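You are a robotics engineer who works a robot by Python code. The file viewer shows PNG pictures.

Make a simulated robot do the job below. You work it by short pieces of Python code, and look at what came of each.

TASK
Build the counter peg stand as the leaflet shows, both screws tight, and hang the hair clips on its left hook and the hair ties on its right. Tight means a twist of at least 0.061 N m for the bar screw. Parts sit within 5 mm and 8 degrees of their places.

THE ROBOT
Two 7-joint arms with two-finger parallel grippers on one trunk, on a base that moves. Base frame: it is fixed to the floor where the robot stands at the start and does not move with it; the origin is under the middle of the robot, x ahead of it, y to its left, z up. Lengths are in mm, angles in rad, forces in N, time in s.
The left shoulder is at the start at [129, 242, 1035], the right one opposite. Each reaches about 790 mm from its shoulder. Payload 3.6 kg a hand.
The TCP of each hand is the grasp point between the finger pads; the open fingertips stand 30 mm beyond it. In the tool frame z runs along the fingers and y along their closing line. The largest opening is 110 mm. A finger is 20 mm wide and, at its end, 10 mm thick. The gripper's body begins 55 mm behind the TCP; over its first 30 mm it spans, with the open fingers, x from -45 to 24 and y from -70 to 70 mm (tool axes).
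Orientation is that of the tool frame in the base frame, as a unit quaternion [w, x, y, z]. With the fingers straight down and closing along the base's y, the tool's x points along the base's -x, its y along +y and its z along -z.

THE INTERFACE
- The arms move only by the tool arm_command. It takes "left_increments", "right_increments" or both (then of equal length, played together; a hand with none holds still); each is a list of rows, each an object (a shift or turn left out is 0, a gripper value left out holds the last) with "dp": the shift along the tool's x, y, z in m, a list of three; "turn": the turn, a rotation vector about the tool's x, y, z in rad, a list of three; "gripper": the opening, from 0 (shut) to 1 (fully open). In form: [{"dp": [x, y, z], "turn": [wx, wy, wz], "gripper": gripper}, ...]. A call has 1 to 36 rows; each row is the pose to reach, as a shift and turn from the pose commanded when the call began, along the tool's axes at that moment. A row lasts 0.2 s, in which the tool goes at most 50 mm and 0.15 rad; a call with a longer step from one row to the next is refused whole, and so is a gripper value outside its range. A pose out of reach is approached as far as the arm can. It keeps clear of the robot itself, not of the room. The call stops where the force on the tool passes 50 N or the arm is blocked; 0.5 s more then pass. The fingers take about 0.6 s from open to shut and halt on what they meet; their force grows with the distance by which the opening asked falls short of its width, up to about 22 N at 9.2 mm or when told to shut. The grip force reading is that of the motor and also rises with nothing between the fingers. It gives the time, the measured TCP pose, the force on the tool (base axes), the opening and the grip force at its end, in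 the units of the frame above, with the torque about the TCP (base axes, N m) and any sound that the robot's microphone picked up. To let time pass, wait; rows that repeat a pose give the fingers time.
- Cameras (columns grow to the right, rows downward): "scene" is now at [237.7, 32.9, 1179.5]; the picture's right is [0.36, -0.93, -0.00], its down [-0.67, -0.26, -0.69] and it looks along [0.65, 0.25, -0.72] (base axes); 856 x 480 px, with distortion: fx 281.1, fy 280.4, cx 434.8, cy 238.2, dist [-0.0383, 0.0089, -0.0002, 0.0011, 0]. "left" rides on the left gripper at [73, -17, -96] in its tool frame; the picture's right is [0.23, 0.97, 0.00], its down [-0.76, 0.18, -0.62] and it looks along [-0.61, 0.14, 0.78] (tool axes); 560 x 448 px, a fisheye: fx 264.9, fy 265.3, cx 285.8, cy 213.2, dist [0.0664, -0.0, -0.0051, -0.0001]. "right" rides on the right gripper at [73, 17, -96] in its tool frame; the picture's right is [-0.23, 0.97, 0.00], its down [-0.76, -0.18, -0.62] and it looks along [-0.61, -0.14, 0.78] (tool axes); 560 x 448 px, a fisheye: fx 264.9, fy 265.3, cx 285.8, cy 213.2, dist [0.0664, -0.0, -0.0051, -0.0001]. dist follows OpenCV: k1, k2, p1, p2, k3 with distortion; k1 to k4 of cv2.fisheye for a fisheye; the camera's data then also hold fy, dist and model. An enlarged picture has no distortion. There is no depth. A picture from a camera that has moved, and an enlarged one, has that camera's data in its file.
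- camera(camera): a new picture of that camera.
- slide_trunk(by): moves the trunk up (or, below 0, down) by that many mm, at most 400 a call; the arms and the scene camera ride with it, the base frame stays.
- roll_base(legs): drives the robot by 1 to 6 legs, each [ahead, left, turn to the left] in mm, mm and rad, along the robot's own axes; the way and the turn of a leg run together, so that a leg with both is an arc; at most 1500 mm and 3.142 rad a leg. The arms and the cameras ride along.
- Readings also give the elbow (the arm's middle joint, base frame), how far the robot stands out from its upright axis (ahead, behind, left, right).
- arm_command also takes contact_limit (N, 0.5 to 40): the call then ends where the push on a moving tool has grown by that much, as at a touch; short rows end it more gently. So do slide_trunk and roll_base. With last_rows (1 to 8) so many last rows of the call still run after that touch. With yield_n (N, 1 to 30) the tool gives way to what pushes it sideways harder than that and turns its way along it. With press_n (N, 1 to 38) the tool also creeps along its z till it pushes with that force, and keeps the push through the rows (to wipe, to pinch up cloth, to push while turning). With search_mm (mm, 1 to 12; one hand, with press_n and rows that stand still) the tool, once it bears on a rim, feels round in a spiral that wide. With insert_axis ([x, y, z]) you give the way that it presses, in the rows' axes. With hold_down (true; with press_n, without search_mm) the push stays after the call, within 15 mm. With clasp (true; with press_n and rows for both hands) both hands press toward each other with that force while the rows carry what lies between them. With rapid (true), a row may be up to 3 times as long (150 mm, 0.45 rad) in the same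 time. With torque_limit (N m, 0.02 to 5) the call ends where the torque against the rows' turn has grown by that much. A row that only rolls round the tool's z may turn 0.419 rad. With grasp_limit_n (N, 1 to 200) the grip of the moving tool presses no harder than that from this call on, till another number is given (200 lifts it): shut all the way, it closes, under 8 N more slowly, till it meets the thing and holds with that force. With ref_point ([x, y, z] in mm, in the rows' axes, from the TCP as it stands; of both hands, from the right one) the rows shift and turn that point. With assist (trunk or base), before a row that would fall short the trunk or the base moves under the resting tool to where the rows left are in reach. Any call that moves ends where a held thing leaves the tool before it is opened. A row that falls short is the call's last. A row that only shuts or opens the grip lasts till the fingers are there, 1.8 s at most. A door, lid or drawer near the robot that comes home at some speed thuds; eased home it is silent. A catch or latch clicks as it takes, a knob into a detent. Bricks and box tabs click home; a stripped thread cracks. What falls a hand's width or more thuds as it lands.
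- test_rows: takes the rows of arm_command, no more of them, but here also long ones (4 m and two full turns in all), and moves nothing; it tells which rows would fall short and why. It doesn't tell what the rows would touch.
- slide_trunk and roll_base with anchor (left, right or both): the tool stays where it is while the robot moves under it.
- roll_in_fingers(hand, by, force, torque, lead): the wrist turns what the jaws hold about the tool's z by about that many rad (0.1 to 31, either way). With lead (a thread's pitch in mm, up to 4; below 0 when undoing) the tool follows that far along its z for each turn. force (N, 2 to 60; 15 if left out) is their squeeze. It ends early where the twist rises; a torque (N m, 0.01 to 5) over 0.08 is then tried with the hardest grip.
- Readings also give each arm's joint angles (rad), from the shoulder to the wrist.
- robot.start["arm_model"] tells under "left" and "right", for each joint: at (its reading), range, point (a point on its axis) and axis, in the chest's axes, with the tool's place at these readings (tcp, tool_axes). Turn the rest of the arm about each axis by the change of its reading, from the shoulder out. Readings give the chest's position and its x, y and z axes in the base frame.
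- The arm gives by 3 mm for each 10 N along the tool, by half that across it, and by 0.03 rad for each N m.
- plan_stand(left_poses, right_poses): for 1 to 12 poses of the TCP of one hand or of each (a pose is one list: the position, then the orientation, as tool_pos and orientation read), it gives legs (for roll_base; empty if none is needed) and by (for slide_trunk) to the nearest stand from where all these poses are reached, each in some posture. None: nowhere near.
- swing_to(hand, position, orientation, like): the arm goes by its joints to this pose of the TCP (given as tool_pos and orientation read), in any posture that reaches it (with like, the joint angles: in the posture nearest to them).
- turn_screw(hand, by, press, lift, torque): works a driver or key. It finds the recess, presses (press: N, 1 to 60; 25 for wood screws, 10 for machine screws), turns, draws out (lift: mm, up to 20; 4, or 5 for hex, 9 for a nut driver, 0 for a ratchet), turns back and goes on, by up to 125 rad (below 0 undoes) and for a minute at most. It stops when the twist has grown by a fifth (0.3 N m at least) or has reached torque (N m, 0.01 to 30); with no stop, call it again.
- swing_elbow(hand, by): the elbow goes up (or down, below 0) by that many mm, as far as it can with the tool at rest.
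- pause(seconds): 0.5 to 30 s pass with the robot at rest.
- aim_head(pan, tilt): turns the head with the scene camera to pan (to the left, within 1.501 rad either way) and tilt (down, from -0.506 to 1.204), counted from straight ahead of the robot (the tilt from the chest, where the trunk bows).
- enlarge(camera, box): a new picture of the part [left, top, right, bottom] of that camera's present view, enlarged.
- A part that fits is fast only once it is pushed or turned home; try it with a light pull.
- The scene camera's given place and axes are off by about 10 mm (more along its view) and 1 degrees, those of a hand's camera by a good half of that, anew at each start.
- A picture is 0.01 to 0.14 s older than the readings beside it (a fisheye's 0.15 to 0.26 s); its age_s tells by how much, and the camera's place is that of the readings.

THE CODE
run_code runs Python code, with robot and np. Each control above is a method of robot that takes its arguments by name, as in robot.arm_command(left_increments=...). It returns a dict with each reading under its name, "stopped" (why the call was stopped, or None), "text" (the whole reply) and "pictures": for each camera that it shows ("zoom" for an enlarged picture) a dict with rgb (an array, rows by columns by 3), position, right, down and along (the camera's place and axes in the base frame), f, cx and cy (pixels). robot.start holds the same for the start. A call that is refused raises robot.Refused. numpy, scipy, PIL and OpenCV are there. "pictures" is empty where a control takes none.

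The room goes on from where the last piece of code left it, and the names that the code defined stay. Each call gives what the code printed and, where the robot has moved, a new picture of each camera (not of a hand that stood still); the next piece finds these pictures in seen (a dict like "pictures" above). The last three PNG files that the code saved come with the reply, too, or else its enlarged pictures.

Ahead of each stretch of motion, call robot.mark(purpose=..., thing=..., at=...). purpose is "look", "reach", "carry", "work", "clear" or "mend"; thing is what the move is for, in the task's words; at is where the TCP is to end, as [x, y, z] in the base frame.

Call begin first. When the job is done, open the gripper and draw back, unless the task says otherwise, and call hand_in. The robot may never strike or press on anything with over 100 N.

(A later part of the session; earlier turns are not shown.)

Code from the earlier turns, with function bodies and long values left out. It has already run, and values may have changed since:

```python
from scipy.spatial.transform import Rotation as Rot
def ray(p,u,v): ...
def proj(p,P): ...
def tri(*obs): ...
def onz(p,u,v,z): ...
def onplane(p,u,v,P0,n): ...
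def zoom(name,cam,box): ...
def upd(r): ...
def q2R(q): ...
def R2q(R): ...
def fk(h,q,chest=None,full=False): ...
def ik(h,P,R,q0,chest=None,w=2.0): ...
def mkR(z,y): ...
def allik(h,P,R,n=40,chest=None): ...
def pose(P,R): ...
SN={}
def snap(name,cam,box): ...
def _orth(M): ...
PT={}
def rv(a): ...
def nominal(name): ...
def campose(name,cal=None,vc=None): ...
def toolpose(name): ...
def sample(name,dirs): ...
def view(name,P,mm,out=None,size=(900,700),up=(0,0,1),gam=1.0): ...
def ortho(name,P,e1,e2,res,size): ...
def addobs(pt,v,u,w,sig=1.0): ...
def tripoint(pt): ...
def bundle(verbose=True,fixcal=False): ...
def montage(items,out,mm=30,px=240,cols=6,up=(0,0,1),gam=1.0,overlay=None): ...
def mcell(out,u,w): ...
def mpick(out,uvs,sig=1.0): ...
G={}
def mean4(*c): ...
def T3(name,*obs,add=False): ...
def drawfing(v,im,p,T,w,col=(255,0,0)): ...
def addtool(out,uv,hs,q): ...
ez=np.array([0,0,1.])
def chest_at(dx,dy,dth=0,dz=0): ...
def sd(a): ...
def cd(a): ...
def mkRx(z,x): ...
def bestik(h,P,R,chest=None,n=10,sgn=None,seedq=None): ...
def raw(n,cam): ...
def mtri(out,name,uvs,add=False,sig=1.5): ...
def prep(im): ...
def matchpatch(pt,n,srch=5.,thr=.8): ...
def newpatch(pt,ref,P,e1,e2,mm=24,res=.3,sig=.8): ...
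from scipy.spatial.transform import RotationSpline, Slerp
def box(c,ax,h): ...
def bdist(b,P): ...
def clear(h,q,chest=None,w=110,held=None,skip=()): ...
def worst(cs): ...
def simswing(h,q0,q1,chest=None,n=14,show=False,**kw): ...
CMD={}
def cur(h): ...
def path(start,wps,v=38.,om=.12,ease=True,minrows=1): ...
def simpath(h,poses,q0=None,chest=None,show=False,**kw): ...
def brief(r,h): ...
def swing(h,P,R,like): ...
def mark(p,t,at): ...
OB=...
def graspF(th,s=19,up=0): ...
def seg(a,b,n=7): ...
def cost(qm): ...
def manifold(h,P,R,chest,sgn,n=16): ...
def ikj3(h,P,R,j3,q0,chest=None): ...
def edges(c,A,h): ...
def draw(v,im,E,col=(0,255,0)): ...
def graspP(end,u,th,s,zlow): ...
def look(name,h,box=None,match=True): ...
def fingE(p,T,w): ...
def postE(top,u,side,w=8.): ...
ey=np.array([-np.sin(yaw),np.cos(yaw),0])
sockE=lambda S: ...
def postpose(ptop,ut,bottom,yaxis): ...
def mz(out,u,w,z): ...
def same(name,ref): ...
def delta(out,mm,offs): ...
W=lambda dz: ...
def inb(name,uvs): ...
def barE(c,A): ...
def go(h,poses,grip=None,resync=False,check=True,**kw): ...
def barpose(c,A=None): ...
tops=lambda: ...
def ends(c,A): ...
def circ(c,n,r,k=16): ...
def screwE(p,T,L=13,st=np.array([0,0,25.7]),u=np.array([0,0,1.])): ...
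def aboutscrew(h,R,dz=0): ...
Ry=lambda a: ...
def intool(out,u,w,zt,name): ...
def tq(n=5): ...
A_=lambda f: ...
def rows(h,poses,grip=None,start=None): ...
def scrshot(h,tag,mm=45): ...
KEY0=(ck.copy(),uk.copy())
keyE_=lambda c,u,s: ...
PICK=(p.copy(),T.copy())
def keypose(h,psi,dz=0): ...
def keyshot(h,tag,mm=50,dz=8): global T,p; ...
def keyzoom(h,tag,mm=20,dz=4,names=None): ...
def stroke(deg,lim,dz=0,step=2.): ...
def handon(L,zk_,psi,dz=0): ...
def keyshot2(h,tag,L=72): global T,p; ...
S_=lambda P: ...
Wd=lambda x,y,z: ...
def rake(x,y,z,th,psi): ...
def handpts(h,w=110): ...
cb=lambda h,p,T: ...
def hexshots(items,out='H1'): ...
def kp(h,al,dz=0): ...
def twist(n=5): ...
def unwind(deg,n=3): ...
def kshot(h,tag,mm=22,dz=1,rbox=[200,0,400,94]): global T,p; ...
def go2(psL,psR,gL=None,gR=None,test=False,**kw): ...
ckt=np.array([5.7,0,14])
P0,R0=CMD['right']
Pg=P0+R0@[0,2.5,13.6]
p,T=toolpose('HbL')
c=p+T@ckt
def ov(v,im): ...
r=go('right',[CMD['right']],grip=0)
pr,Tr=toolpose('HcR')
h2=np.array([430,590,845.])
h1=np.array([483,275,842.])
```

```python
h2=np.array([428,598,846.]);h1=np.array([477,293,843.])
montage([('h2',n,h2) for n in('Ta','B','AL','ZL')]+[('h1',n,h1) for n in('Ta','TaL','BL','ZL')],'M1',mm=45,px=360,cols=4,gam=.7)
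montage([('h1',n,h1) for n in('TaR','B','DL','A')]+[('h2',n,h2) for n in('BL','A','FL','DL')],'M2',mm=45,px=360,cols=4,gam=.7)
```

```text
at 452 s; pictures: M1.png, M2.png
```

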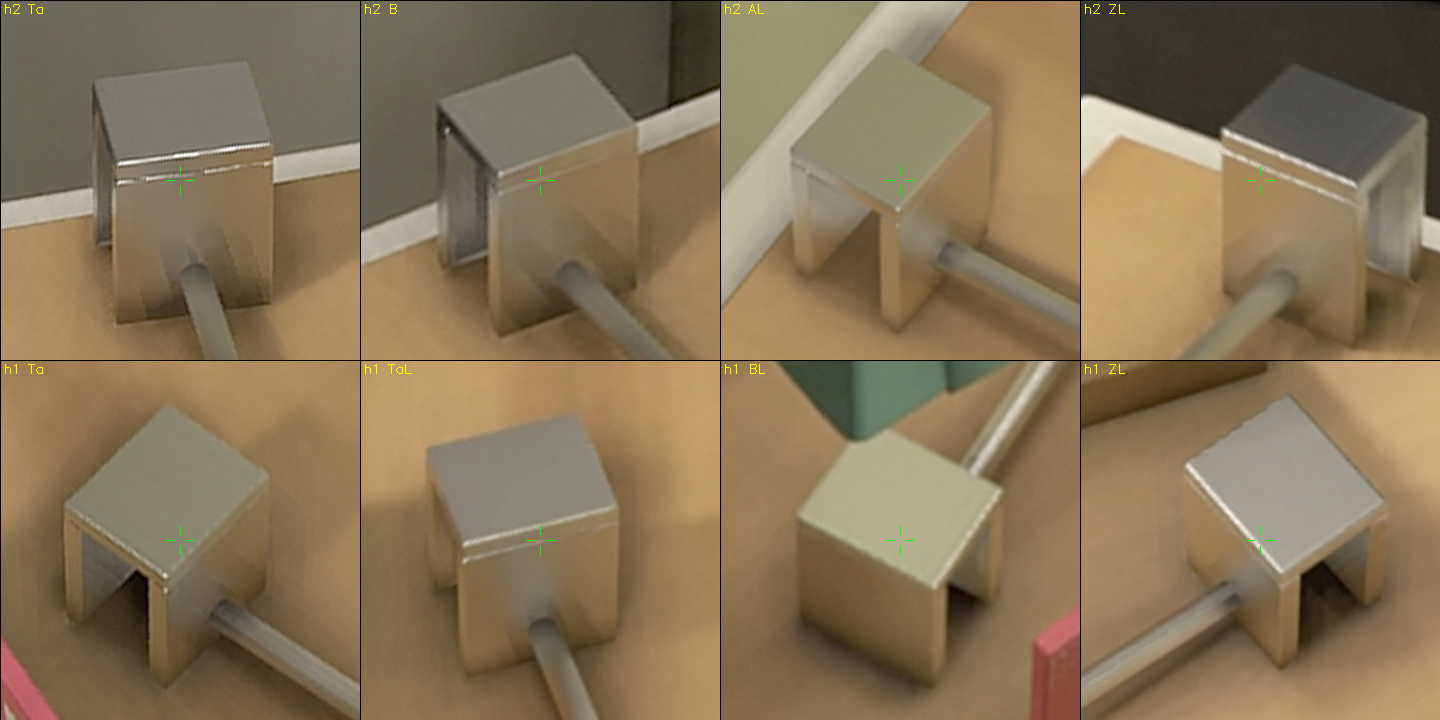

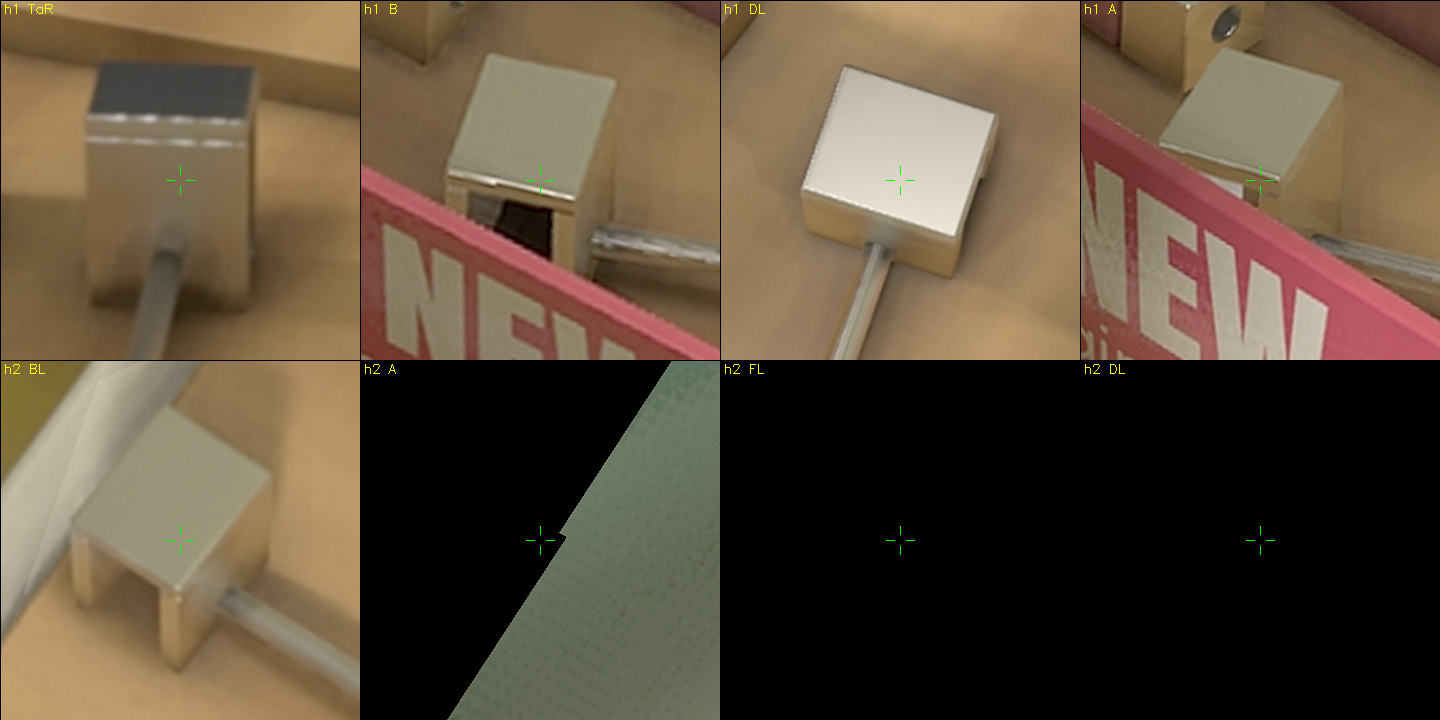

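```python
def mt(name,*obs):
    ob=[]
    for out,u,w in obs:
        lab,v,a,b=mcell(out,u,w);ob.append((v,a,b))
    P,e=tri(*ob);G[name]=P;print(name,P.round(1),np.round(e,1));return P
M='M1';N='M2'
# hook2: f=front (rod side), b=back, l/r as seen from the front
h2fl=mt('h2fl',(M,116,163),(M,498,176),(M,897,210),(M,1224,130),(N,176,587))
h2fr=mt('h2fr',(M,273,143),(M,637,123),(M,991,105),(M,1358,186),(N,271,472))
h2bl=mt('h2bl',(M,94,80),(M,438,101),(M,791,150),(M,1294,64),(N,72,520))
h2br=mt('h2br',(M,247,62),(M,576,54),(M,885,46),(M,1426,115),(N,167,405))
h2b0=mt('h2foot',(M,117,324),(M,500,336),(M,898,331),(M,1224,291),(N,178,671))
h2rr=mt('h2root',(M,195,277),(M,569,276),(M,943,254),(M,1286,284),(N,226,601))
h1fl=mt('h1fl',(M,166,580),(M,463,546),(M,1002,489),(M,1185,465),(N,87,118),(N,574,198),(N,802,189))
h1fr=mt('h1fr',(M,269,474),(M,618,507),(M,1282,573),(N,247,122),(N,616,79),(N,953,237))
h1bl=mt('h1bl',(M,65,505),(M,427,449),(M,934,588),(M,1289,394),(N,100,61),(N,447,170),(N,845,65))
h1br=mt('h1br',(M,167,403),(M,580,412),(M,798,515),(M,1386,501),(N,257,66),(N,490,54),(N,998,114))
h1b0=mt('h1foot',(M,166,688),(M,467,676),(N,91,307),(M,1189,569))
h1rr=mt('h1root',(M,220,611),(M,541,631),(M,1233,594),(N,167,266),(N,594,241),(N,881,248))
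montage([('h2',n,np.array([432,535,842.])) for n in('Ta','B','AL','ZL')]+[('h1',n,PT['h1tip']) for n in('Ta','TaL','DL','ZL')],'M1',mm=45,px=360,cols=4,gam=.7)
```

```text
h2fl [421.  594.7 851.9] [1.7 0.5 1.7 3.3 1.7]
h2fr [440.7 594.8 852.2] [1.6 0.8 1.5 3.1 1.9]
h2bl [420.9 610.9 851.7] [1.7 0.6 1.7 3.4 2.1]
h2br [440.5 611.  851.9] [1.7 0.6 1.3 3.3 2.1]
h2foot [421.  594.5 825.5] [1.7 0.5 1.5 3.4 1.8]
h2root [430.7 594.2 831.8] [1.5 0.5 1.2 3.2 2.2]
h1fl [469.8 283.  854.1] [0.4 1.4 0.8 2.4 0.4 0.6 0.8]
h1fr [487.7 290.6 854.2] [0.4 1.1 2.  0.3 1.  0.6]
h1bl [463.7 298.  854.3] [0.2 1.3 0.7 2.5 0.6 0.7 0.7]
h1br [481.8 305.4 854.4] [0.2 1.  0.6 2.1 0.4 0.7 0.6]
h1foot [469.3 284.3 826.3] [1.  1.1 0.9 1.3]
h1root [478.9 286.8 833.7] [0.5 1.4 2.1 0.6 0.7 0.9]
at 452 s; pictures: M1.png
```

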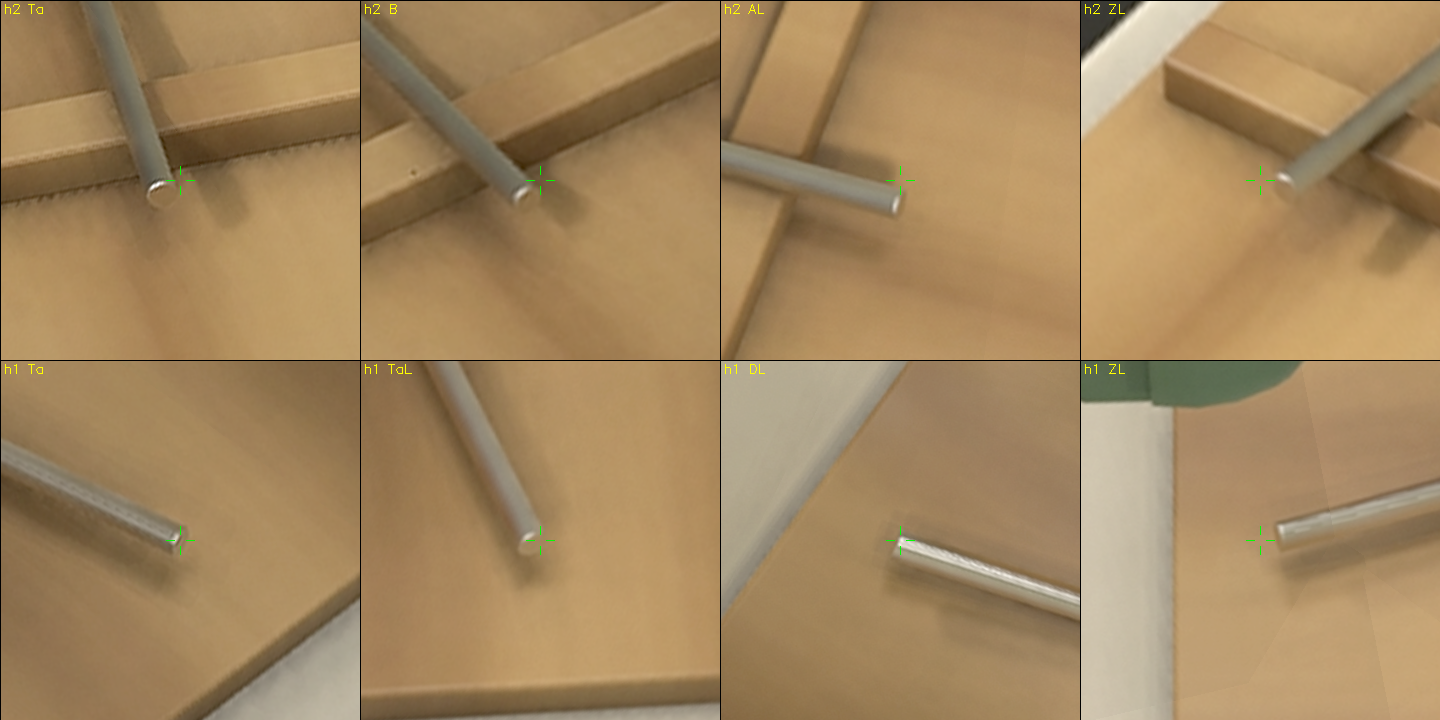

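```python
h2t=mt('h2tip',(M,162,194),(M,522,194),(M,898,203))
h1t=mt('h1tip',(M,179,541),(M,529,545),(M,898,546))
montage([('TL',n,PT['signTL']) for n in('Ta','TaL','TaR','B')]+[('TR',n,PT['signTR']) for n in('Ta','TaL','TaR','B')],'M1',mm=24,px=360,cols=4,gam=.7)
look('ShR','right',[300,90,400,250],False)
sh=np.array([350,620,1010.])
montage([('sh',n,sh) for n in('ShR','HaR','ZL','BL')],'M2',mm=300,px=360,cols=4,gam=.6)
print(PT['signTL'],PT['signTR'])
```

```text
h2tip [429.3 534.3 841.1] [0.3 0.4 0.1]
h1tip [500.4 233.1 838.8] [0.4 1.2 0.9]
[436.926 302.035 885.785] [442.612 227.288 885.668]
at 452 s; pictures: M1.png, M2.png
```

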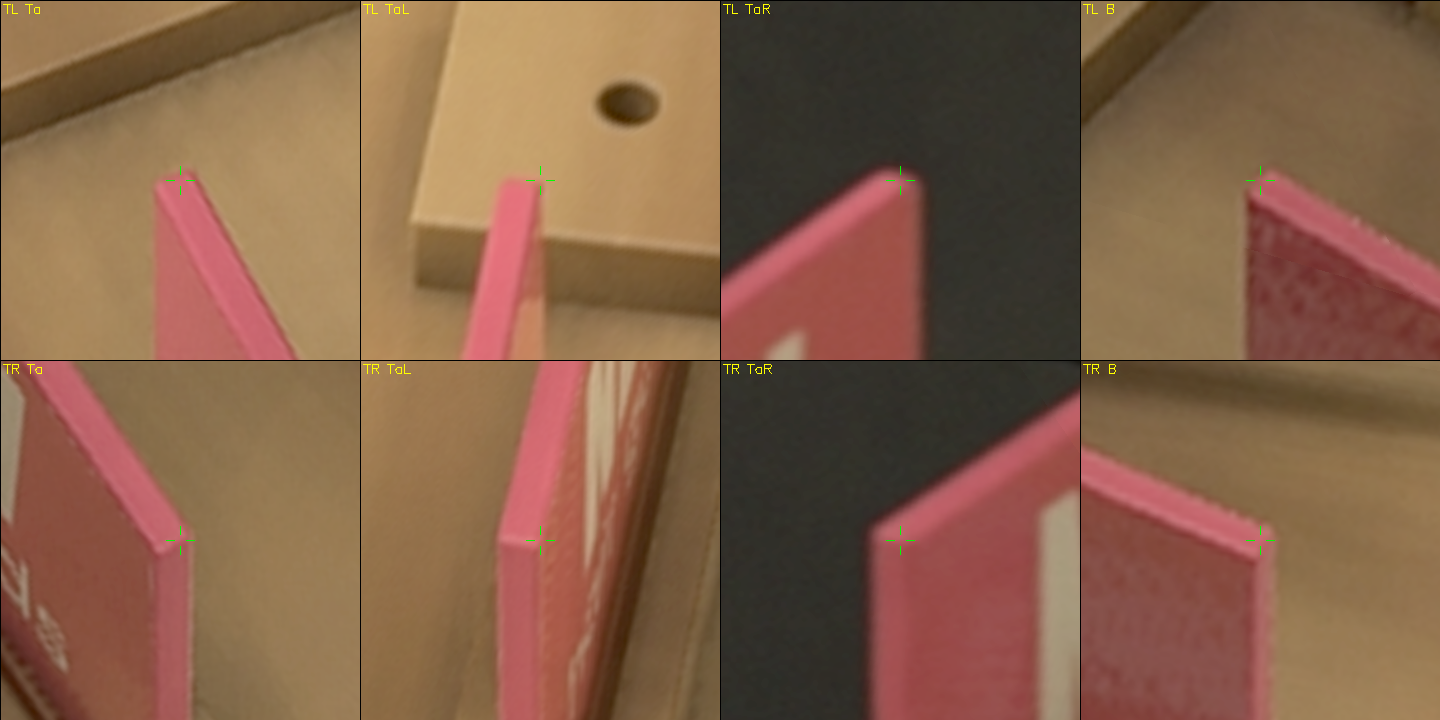

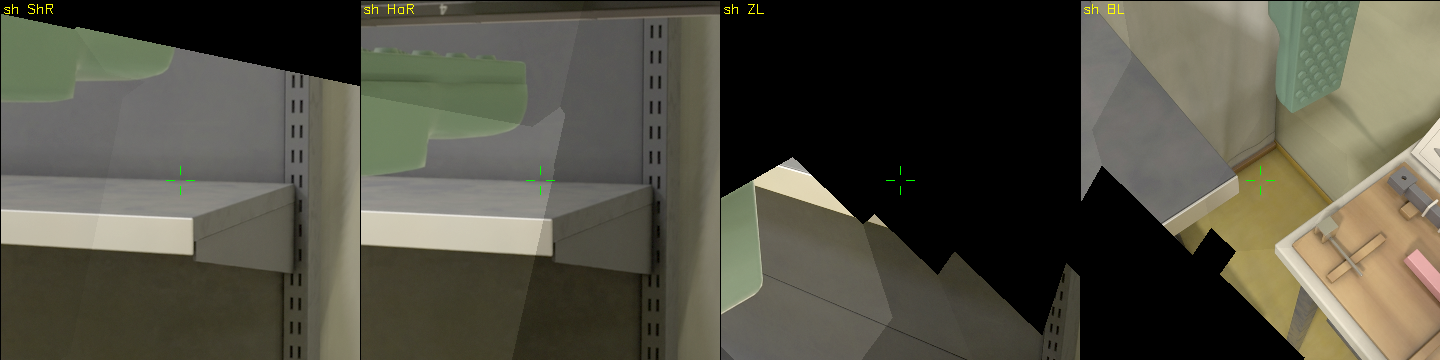

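```python
shc=mt('shelfcorner',(N,193,218),(N,552,219),(N,1237,175))
sTL=mt('sTL',(M,175,178),(M,521,180),(M,896,174),(M,1260,182))
sTR=mt('sTR',(M,174,544),(M,519,540),(M,888,535),(M,1266,542))
print(np.linalg.norm(sTL-sTR),np.degrees(np.arctan2(*(sTL-sTR)[[1,0]])))
mid=(sTL+sTR)/2
montage([('S',n,mid-[0,0,28]) for n in('Ta','TaL','TaR','B','ZL','DL')],'M1',mm=110,px=480,cols=3,gam=.7,overlay=lambda v,im:draw(v,im,[(sTL,sTR),(sTL,sTL-57*ez),(sTR,sTR-57*ez),(sTL-57*ez,sTR-57*ez)]))
```

```text
shelfcorner [346.3 653.1 973.7] [0.7 0.4 0.4]
sTL [436.4 301.7 886.3] [0.3 0.7 0.4 0.2]
sTR [441.9 226.6 886.4] [0.2 0.5 0.3 0.3]
75.30119520963794 94.18861788112265
at 452 s; pictures: M1.png
```

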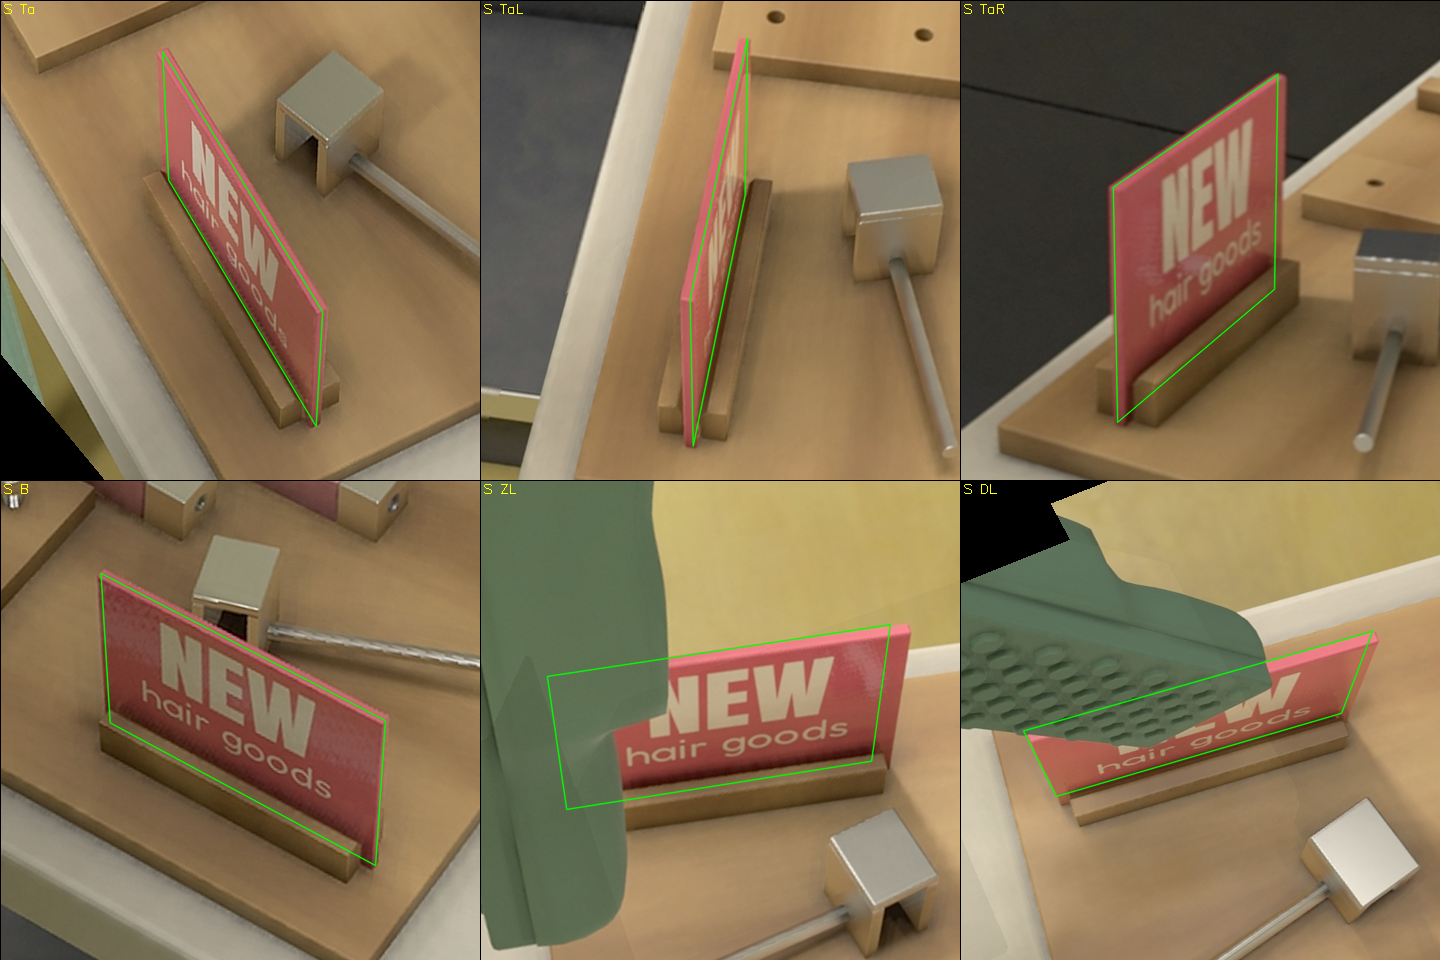

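```python
OB['shelf']=box(np.array([-200,865,490.]),np.eye(3),np.array([548,214,486.]))
c2=(h2fl+h2fr+h2bl+h2br)/4;c1=(h1fl+h1fr+h1bl+h1br)/4
def unit(v): return v/np.linalg.norm(v)
def flat(v): return unit(np.array([v[0],v[1],0.]))
d2=flat(h2t-h2rr);d1=flat(h1t-h1rr);print(c2,c1,d2,d1,flat(h2fr-h2fl),flat(h1fr-h1fl))
d2=flat(d2+np.cross(flat(h2fr-h2fl),ez));d1=flat(d1+np.cross(flat(h1fr-h1fl),ez))
def hookR(d): return mkRx(-ez,np.cross(-d,-ez))
Rh2=hookR(d2);Ph2=c2+[0,0,19]
CMD['left']=cur('left');P0,R0=CMD['left']
psL=path((P0,R0),[(P0+[-10,0,24],R0),(np.array([562,100,1135.]),R0),(np.array([545,280,1080.]),R0),(np.array([470,510,975.]),Rh2),(Ph2+[0,-4,45],Rh2),(Ph2+[0,0,22],Rh2)],v=42)
qL=simpath('left',psL,w=32);print(len(psL),qL)
crt=np.array([-55.9,0,25.]);Rk=mkRx(-ez,KEY0[1]);Pk=KEY0[0]-Rk@crt;Pk[2]=849.7
CMD['right']=cur('right');P0,R0=CMD['right']
Rm=Slerp([0,1],Rot.from_matrix([R0,Rk]))
psR=path((P0,R0),[(np.array([580,50,1050.]),Rm(.4).as_matrix()),(np.array([530,110,960.]),Rm(.85).as_matrix()),(Pk+[0,0,40],Rk),(Pk+[0,0,8],Rk)],v=36)
qR=simpath('right',psR,w=4,held=lambda P,R:None) if False else simpath('right',psR,w=4);print(len(psR),qR)
# sign
sy=unit(sTL-sTR);sy[2]=0;sn=np.cross(sy,ez)
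for tl in (10,15,20,25):
    zt=-ez*cd(tl)+sy*sd(tl);Rs=mkRx(zt,sy*cd(tl)+ez*sd(tl));Ps=mid-[0,0,17]-30*zt
    ps=path((Pk,Rk),[(Pk+[0,0,40],Rk),(Ps-50*zt+[15,-30,0],Rs),(Ps-25*zt,Rs),(Ps,Rs)]);print(tl,Ps);q=simpath('right',ps,q0=qR,w=20,skip=('sign','table'));print(q)
    A=rv([0,0,np.arctan2(ey[1],ey[0])-np.arctan2(sy[1],sy[0])]);topS=Wd(0,0,1034.7+58)
    Rs2=A@Rs;Ps2=topS+A@(Ps-mid)
    ps=path((Ps,Rs),[(Ps+[0,0,40],Rs),(np.array([560,150,1060.]),Rs2),(Ps2+[-40,20,30],Rs2),(Ps2+[0,0,18],Rs2),(Ps2,Rs2)]);q=simpath('right',ps,q0=q,w=4,skip=('sign',));print(q)
```

```text
[430.775 602.85  851.925] [475.75 294.25 854.25] [-0.023 -1.     0.   ] [ 0.372 -0.928  0.   ] [1.    0.005 0.   ] [0.92  0.391 0.   ]
sim 19 rows err 0.0 margin 0.14 {'upper': (150, 'shelf', 17), 'fore': (79, 'shelf', 18), 'wrist': (57, 'shelf', 18), 'body': (48, 'shelf', 18), 'fing': (37, 'tray', 18)}
19 [ 2.535  2.377 -2.186  1.655  1.687 -2.055  0.242]
sim 17 rows err 0.0 margin 0.02 {'upper': (84, 'ties', 16), 'fore': (37, 'ties', 16), 'wrist': (56, 'ties', 16), 'body': (28, 'ties', 13), 'fing': (8, 'table', 16)}
17 [ 1.071 -0.381 -1.642  1.187 -2.726  1.833  0.466]
10 [439.53  258.954 898.894]
sim 16 rows err 75.6 margin 0.02 {'upper': (75, 'ties', 15), 'fore': (41, 'ties', 0), 'wrist': (57, 'ties', 0), 'body': (33, 'ties', 0), 'fing': (38, 'tray', 15)}
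[ 0.915 -0.381 -1.575  1.427 -2.842  1.71  -0.537]
sim 16 rows err 79.2 margin 0.02 {'upper': (76, 'ties', 0), 'fore': (2, 'whook', 13), 'wrist': (45, 'board', 14), 'body': (48, 'wall', 15), 'fing': (27, 'chan', 15)}
[ 1.789 -0.189 -1.592  0.749 -1.907  1.822 -1.399]
15 [439.717 256.406 898.328]
sim 16 rows err 59.6 margin 0.02 {'upper': (75, 'ties', 15), 'fore': (41, 'ties', 0), 'wrist': (57, 'ties', 0), 'body': (33, 'ties', 0), 'fing': (36, 'tray', 15)}
[ 0.905 -0.381 -1.571  1.418 -2.815  1.63  -0.513]
sim 16 rows err 63.3 margin 0.02 {'upper': (76, 'ties', 0), 'fore': (-4, 'whook', 13), 'wrist': (39, 'whook', 14), 'body': (48, 'wall', 15), 'fing': (26, 'chan', 15)}
[ 1.756 -0.123 -1.535  0.824 -1.884  1.765 -1.365]
20 [439.899 253.917 897.541]
sim 16 rows err 44.0 margin 0.02 {'upper': (75, 'ties', 15), 'fore': (41, 'ties', 0), 'wrist': (57, 'ties', 0), 'body': (33, 'ties', 0), 'fing': (37, 'tray', 15)}
[ 0.898 -0.381 -1.571  1.406 -2.781  1.545 -0.489]
sim 16 rows err 47.5 margin 0.02 {'upper': (75, 'ties', 0), 'fore': (-5, 'whook', 13), 'wrist': (27, 'whook', 13), 'body': (48, 'wall', 15), 'fing': (25, 'chan', 15)}
[ 1.709 -0.066 -1.462  0.886 -1.886  1.725 -1.346]
25 [440.076 251.505 896.539]
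sim 16 rows err 28.7 margin 0.02 {'upper': (75, 'ties', 14), 'fore': (41, 'ties', 0), 'wrist': (57, 'ties', 0), 'body': (33, 'ties', 0), 'fing': (36, 'hook1', 15)}
[ 0.889 -0.381 -1.571  1.391 -2.747  1.457 -0.469]
sim 16 rows err 31.9 margin 0.02 {'upper': (75, 'ties', 0), 'fore': (1, 'whook', 13), 'wrist': (16, 'whook', 13), 'body': (48, 'wall', 15), 'fing': (24, 'chan', 15)}
[ 1.646 -0.019 -1.366  0.937 -1.917  1.705 -1.343]
at 452 s; pictures: none, as the robot has not moved
```

```python
sy=flat(sTL-sTR)
P0,R0=CMD['left']
for tl in (20,25,30):
    zt=-ez*cd(tl)-sy*sd(tl);Rs=mkRx(zt,sy*cd(tl)-ez*sd(tl));Ps=mid-[0,0,16]-30*zt
    Rm=Slerp([0,1],Rot.from_matrix([R0,Rs]))
    psL=path((P0,R0),[(P0+[-10,0,24],R0),(np.array([560,100,1125.]),Rm(.15).as_matrix()),(np.array([520,250,1040.]),Rm(.65).as_matrix()),(Ps-70*zt+[8,0,0],Rs),(Ps-26*zt,Rs)],v=40)
    print(tl,Ps,len(psL));q=simpath('left',psL+path(psL[-1],[(Ps,Rs)]),w=20,skip=('sign',));print(q)
    A=rv([0,0,np.arctan2(ey[1],ey[0])-np.arctan2(sy[1],sy[0])]);topS=Wd(0,0,1034.7+58)
    Rs2=A@Rs;Ps2=topS+A@(Ps-mid)
    ps=path((Ps,Rs),[(Ps+[3,0,30],Rs),(np.array([520,215,1010.]),Rs2),(np.array([620,110,1110.]),Rs2),(Ps2+[-25,10,30],Rs2),(Ps2+[0,0,18],Rs2),(Ps2,Rs2)]);q=simpath('left',ps,q0=q,w=4,skip=('sign',));print(q)
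tl=25;zt=-ez*cd(tl)-sy*sd(tl);Rs=mkRx(zt,sy*cd(tl)-ez*sd(tl));Ps=mid-[0,0,16]-30*zt
Rm=Slerp([0,1],Rot.from_matrix([R0,Rs]))
psL=path((P0,R0),[(P0+[-10,0,24],R0),(np.array([560,100,1125.]),Rm(.15).as_matrix()),(np.array([520,250,1040.]),Rm(.65).as_matrix()),(Ps-70*zt+[8,0,0],Rs),(Ps-26*zt,Rs)],v=40)
go2(psL,[CMD['right']]*7+psR+path(psR[-1],[(Pk,Rk)]),20,None,test=True)
for a,b in zip(psL+[psL[-1]]*8,[CMD['right']]*7+psR): print(a[0].round(0),b[0].round(0))
print(PICK)
```

```text
20 [438.401 274.383 898.541] 17
sim 18 rows err 9.0 margin 0.02 {'upper': (142, 'shelf', 12), 'fore': (133, 'whook', 0), 'wrist': (121, 'hook1', 17), 'body': (90, 'hook1', 17), 'fing': (17, 'hook1', 17)}
[ 1.954  1.889 -2.545  2.445  1.503 -1.113 -0.482]
sim 16 rows err 8.9 margin 0.02 {'upper': (163, 'shelf', 2), 'fore': (63, 'wall', 15), 'wrist': (68, 'wall', 15), 'body': (48, 'wall', 15), 'fing': (26, 'chan', 15)}
[ 2.104  0.495 -2.09   1.51   2.505 -1.191 -0.269]
25 [438.224 276.795 897.539] 17
sim 18 rows err 2.6 margin 0.02 {'upper': (155, 'shelf', 13), 'fore': (133, 'whook', 0), 'wrist': (117, 'hook1', 17), 'body': (87, 'hook1', 17), 'fing': (16, 'hook1', 17)}
[ 1.974  1.958 -2.546  2.398  1.619 -1.083 -0.659]
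sim 16 rows err 0.0 margin 0.02 {'upper': (187, 'shelf', 0), 'fore': (63, 'wall', 15), 'wrist': (68, 'wall', 15), 'body': (48, 'wall', 15), 'fing': (25, 'chan', 15)}
[ 1.985  0.59  -1.92   1.543  2.405 -1.214 -0.237]
30 [438.054 279.11  896.331] 18
sim 19 rows err 15.9 margin 0.02 {'upper': (153, 'shelf', 13), 'fore': (133, 'whook', 0), 'wrist': (121, 'scr', 18), 'body': (95, 'scr', 18), 'fing': (26, 'hook1', 18)}
[ 2.44   2.546 -2.546  2.355  1.935 -1.881 -0.674]
sim 16 rows err 8.6 margin 0.02 {'upper': (145, 'shelf', 2), 'fore': (63, 'wall', 15), 'wrist': (68, 'wall', 15), 'body': (48, 'wall', 15), 'fing': (25, 'chan', 15)}
[ 2.091  0.592 -2.108  1.572  2.542 -1.008 -0.44 ]
every row is in reach
[ 566.   21. 1120.] [ 621.   -7. 1093.]
[ 561.   29. 1131.] [ 621.   -7. 1093.]
[ 560.   68. 1128.] [ 621.   -7. 1093.]
[ 560.  105. 1124.] [ 621.   -7. 1093.]
[ 557.  134. 1117.] [ 621.   -7. 1093.]
[ 553.  160. 1106.] [ 621.   -7. 1093.]
[ 547.  185. 1092.] [ 621.   -7. 1093.]
[ 540.  206. 1077.] [ 618.   -3. 1092.]
[ 532.  226. 1062.] [ 613.    5. 1087.]
[ 523.  244. 1046.] [ 606.   15. 1081.]
[ 513.  260. 1031.] [ 599.   25. 1073.]
[ 495.  277. 1016.] [ 591.   35. 1065.]
[ 475.  292. 1001.] [ 584.   45. 1055.]
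[456. 302. 983.] [ 577.   54. 1045.]
[444. 306. 959.] [ 569.   64. 1035.]
[439. 295. 933.] [ 561.   74. 1023.]
[437. 288. 921.] [ 554.   83. 1010.]
[437. 288. 921.] [546.  93. 995.]
[437. 288. 921.] [537. 102. 978.]
[437. 288. 921.] [529. 111. 957.]
[437. 288. 921.] [518. 122. 928.]
[437. 288. 921.] [510. 130. 896.]
[437. 288. 921.] [510. 130. 870.]
[437. 288. 921.] [510. 130. 858.]
(array([478.008, 115.645, 850.172]), array([[ 0.903,  0.429,  0.016],
       [ 0.429, -0.903, -0.033],
       [ 0.   ,  0.036, -0.999]]))
at 452 s; pictures: scene
```

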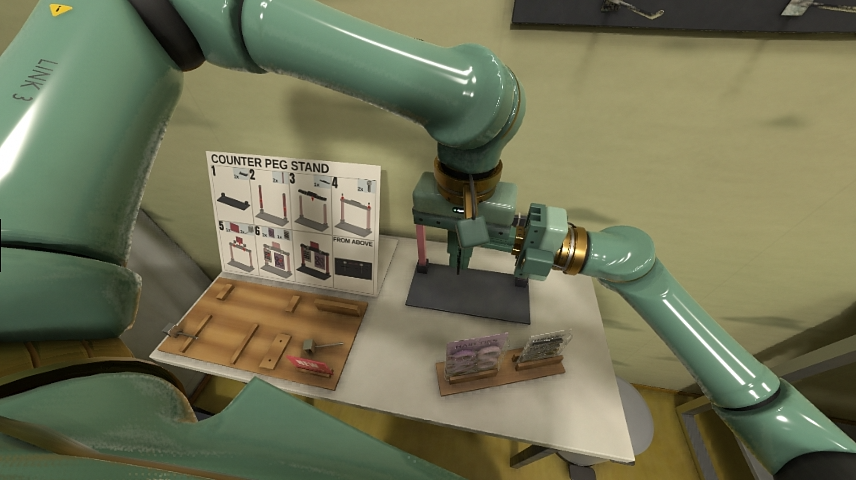

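```python
mark('clear','hex key',psL[1][0])
r=go('left',[CMD['left']],grip=20)
print(r['right_gripper_width'])
mark('carry','hex key',psR[-1][0])
r=go2(psL,[CMD['right']]*7+psR,20,None)
look('KaR2','right',[200,60,400,240],False);snap('Ka2','scene',[270,290,450,400]);look('SaL','left',[200,60,380,240],False)
pr,Tr=toolpose('KaR2');c=pr+Tr@crt
def ov(v,im):
    draw(v,im,keyE_(c,Tr[:,0],Tr[:,1]));draw(v,im,keyE_(KEY0[0],KEY0[1],np.cross(KEY0[1],ez)),(255,255,0))
montage([('key',n,c+Tr@[45,0,0]) for n in('KaR2','Ka2')],'M3',mm=130,px=600,cols=2,gam=.7,overlay=ov)
```

```text
t=452.4 stopped=None left P=[ 570.    21.4 1109.1] off=[-1.4  0.   1.6] rot=[-0.   -0.57  0.12] F=[-0.2, 0.0, -0.4] T=[0.03, 0.01, 0.0] w=20.6 gf=0.0 el=[546.6, 301.0, 1366.3] q=[2.161, 0.489, -1.899, 2.077, 2.361, -1.548, 2.046]
  >> left joints allow a turn about the tool's z of: [5.934, -1.745]
3.6
t=457.8 stopped=None left P=[438.  286.6 920.8] off=[ 0.6 -1.2 -0.3] rot=[ 0.02 -0.55  0.08] F=[0.4, 0.3, -0.3] T=[0.0, -0.02, -0.02] w=20.6 gf=0.1 el=[209.3, 518.2, 1206.4] q=[1.808, 1.986, -2.323, 2.436, 1.709, -1.101, -0.691]
  >> left joints allow a turn about the tool's z of: [2.269, -3.665] | right joints allow a turn about the tool's z of: [2.618, -3.665]
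t=457.8 stopped=None right P=[508.4 130.2 857.8] off=[-1.5  0.4  0.1] rot=[ 0.25 -0.06 -0.03] F=[0.4, 0.1, 0.3] T=[0.0, -0.01, -0.03] w=3.6 gf=22.2 el=[484.2, -152.2, 1121.7] q=[1.271, -0.408, -1.861, 1.199, -2.347, 1.583, 0.667]
  >> left joints allow a turn about the tool's z of: [2.269, -3.665] | right joints allow a turn about the tool's z of: [2.618, -3.665]
at 458 s; pictures: scene, right, left, M3.png
```

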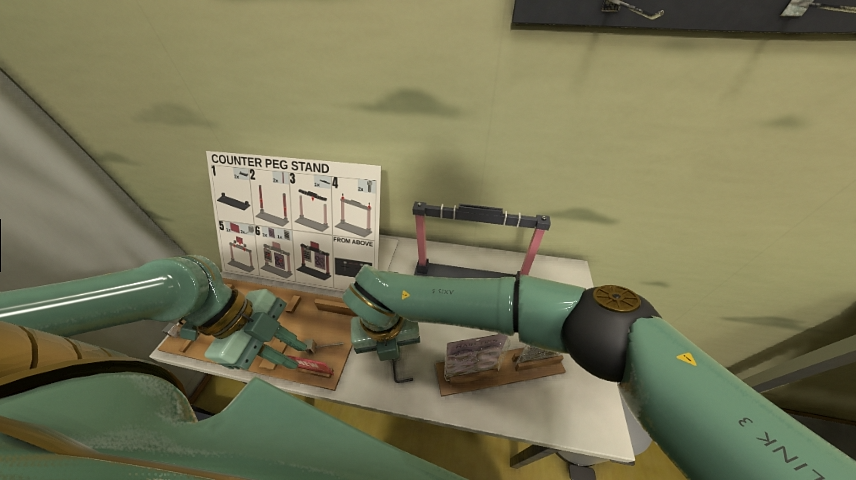

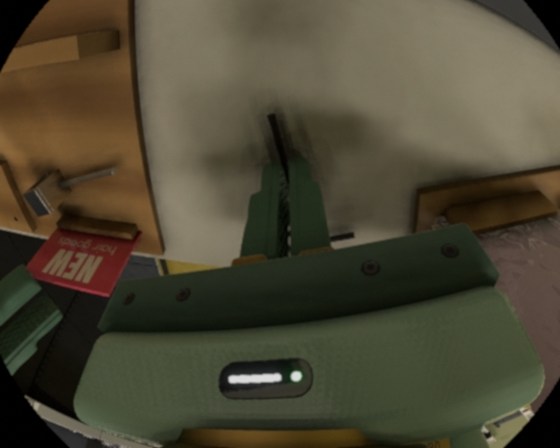

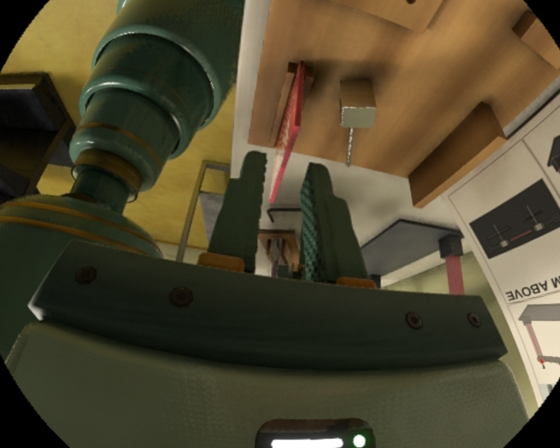

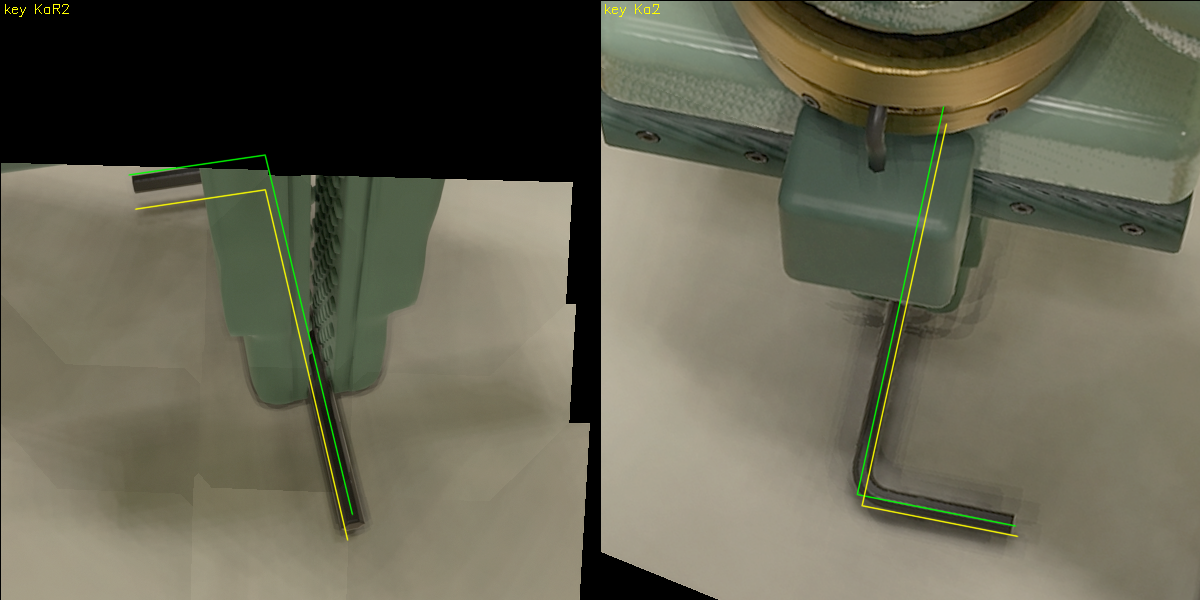

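```python
P0,R0=CMD['right']
mark('carry','hex key',P0+[0,0,-8])
r=go('right',[(P0+[.5,0,-z],R0) for z in(3,5.5,7,8.5,10,11.5)],contact_limit=3)
if r['stopped']:
    mark('clear','hex key',CMD['right'][0])
    r=go('right',[CMD['right']],grip=18)
look('KbR2','right',[200,60,400,240],False);snap('Kb2','scene',[330,290,470,400]);look('CbL','left',[230,190,330,290],False);look('CbR','right',[400,130,560,400],False)
def ov(v,im): draw(v,im,keyE_(KEY0[0],KEY0[1],np.cross(KEY0[1],ez)),(255,255,0))
montage([('key',n,KEY0[0]+45*KEY0[1]) for n in('KbR2','Kb2','CbL')],'M3',mm=130,px=480,cols=3,gam=.7,overlay=ov)
```

```text
t=459.4 stopped=stopped in row 6 (right hand): the force on the tool changed by as much as was asked; the commanded pose now lies on the row's line, as far along as the tool got right P=[510.3 129.1 850. ] off=[-0.1 -0.7  3.8] rot=[ 0.25 -0.06 -0.03] F=[-0.4, -0.2, 1.0] T=[0.05, 0.02, 0.01] w=3.6 gf=22.0 el=[480.4, -151.5, 1114.9] q=[1.227, -0.405, -1.838, 1.176, -2.402, 1.604, 0.637]
  >> right joints allow a turn about the tool's z of: [2.618, -3.665] | stopped in row 6 (right hand): the force on the tool changed by as much as was asked; the commanded pose now lies on the row's line, as far along as the tool got
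t=460.1 stopped=None right P=[509.8 129.2 850. ] off=[-0.5  0.1  0. ] rot=[0. 0. 0.] F=[1.1, -0.2, 0.9] T=[-0.01, -0.01, 0.0] w=17.6 gf=0.3 el=[480.4, -151.5, 1114.9] q=[1.227, -0.405, -1.84, 1.178, -2.403, 1.606, 0.639]
  >> right joints allow a turn about the tool's z of: [2.618, -3.665]
at 460 s; pictures: scene, right, M3.png
```

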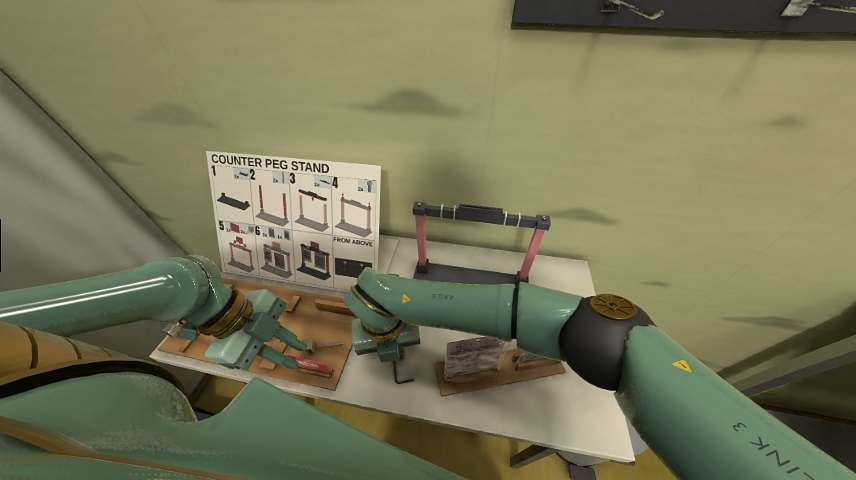

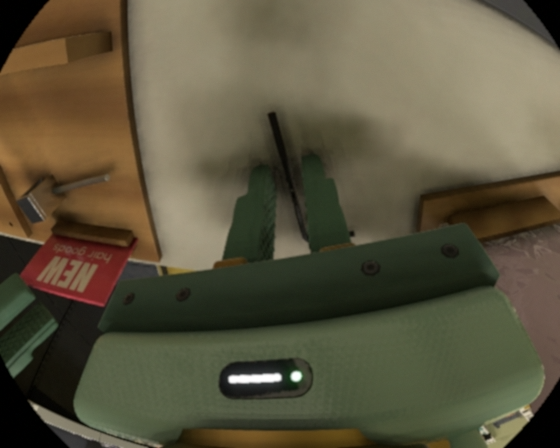

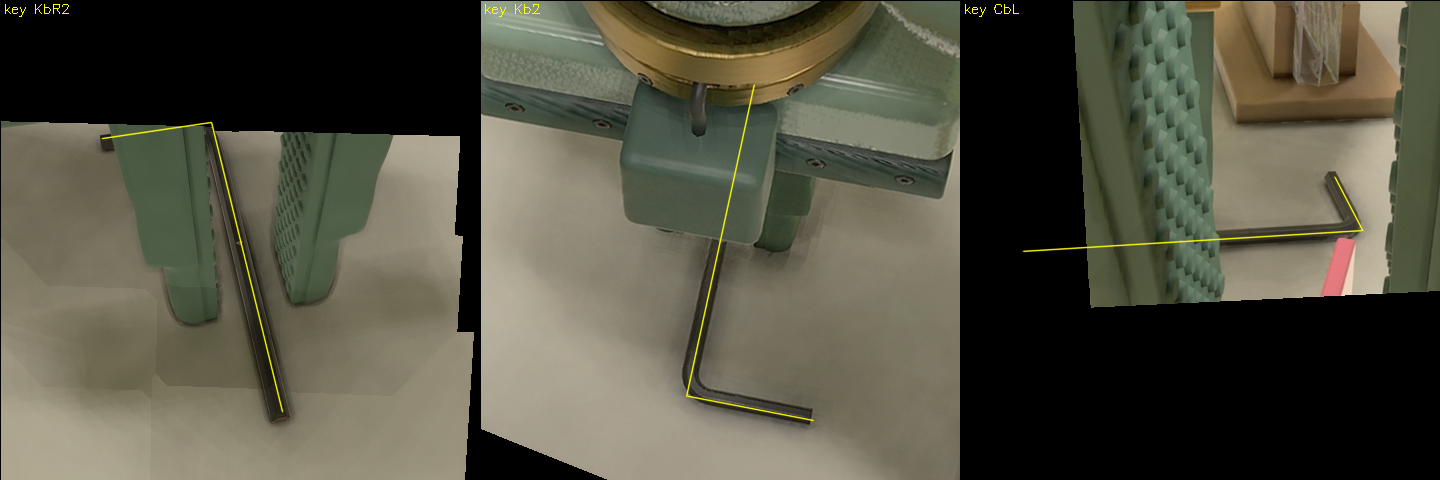

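```python
snap('Cc','scene',[430,320,590,400])
tH=PT['tieH'];cH=PT['clipH']
montage([('tie',n,tH-[0,0,55]) for n in('A','B','AR','BR','Z','CaL')],'M1',mm=170,px=480,cols=3,gam=.7)
montage([('clip',n,cH-[0,0,45]) for n in('A','B','AR','BR','Z','CaL')],'M2',mm=140,px=480,cols=3,gam=.7)
```

```text
at 460 s; pictures: M1.png, M2.png
```

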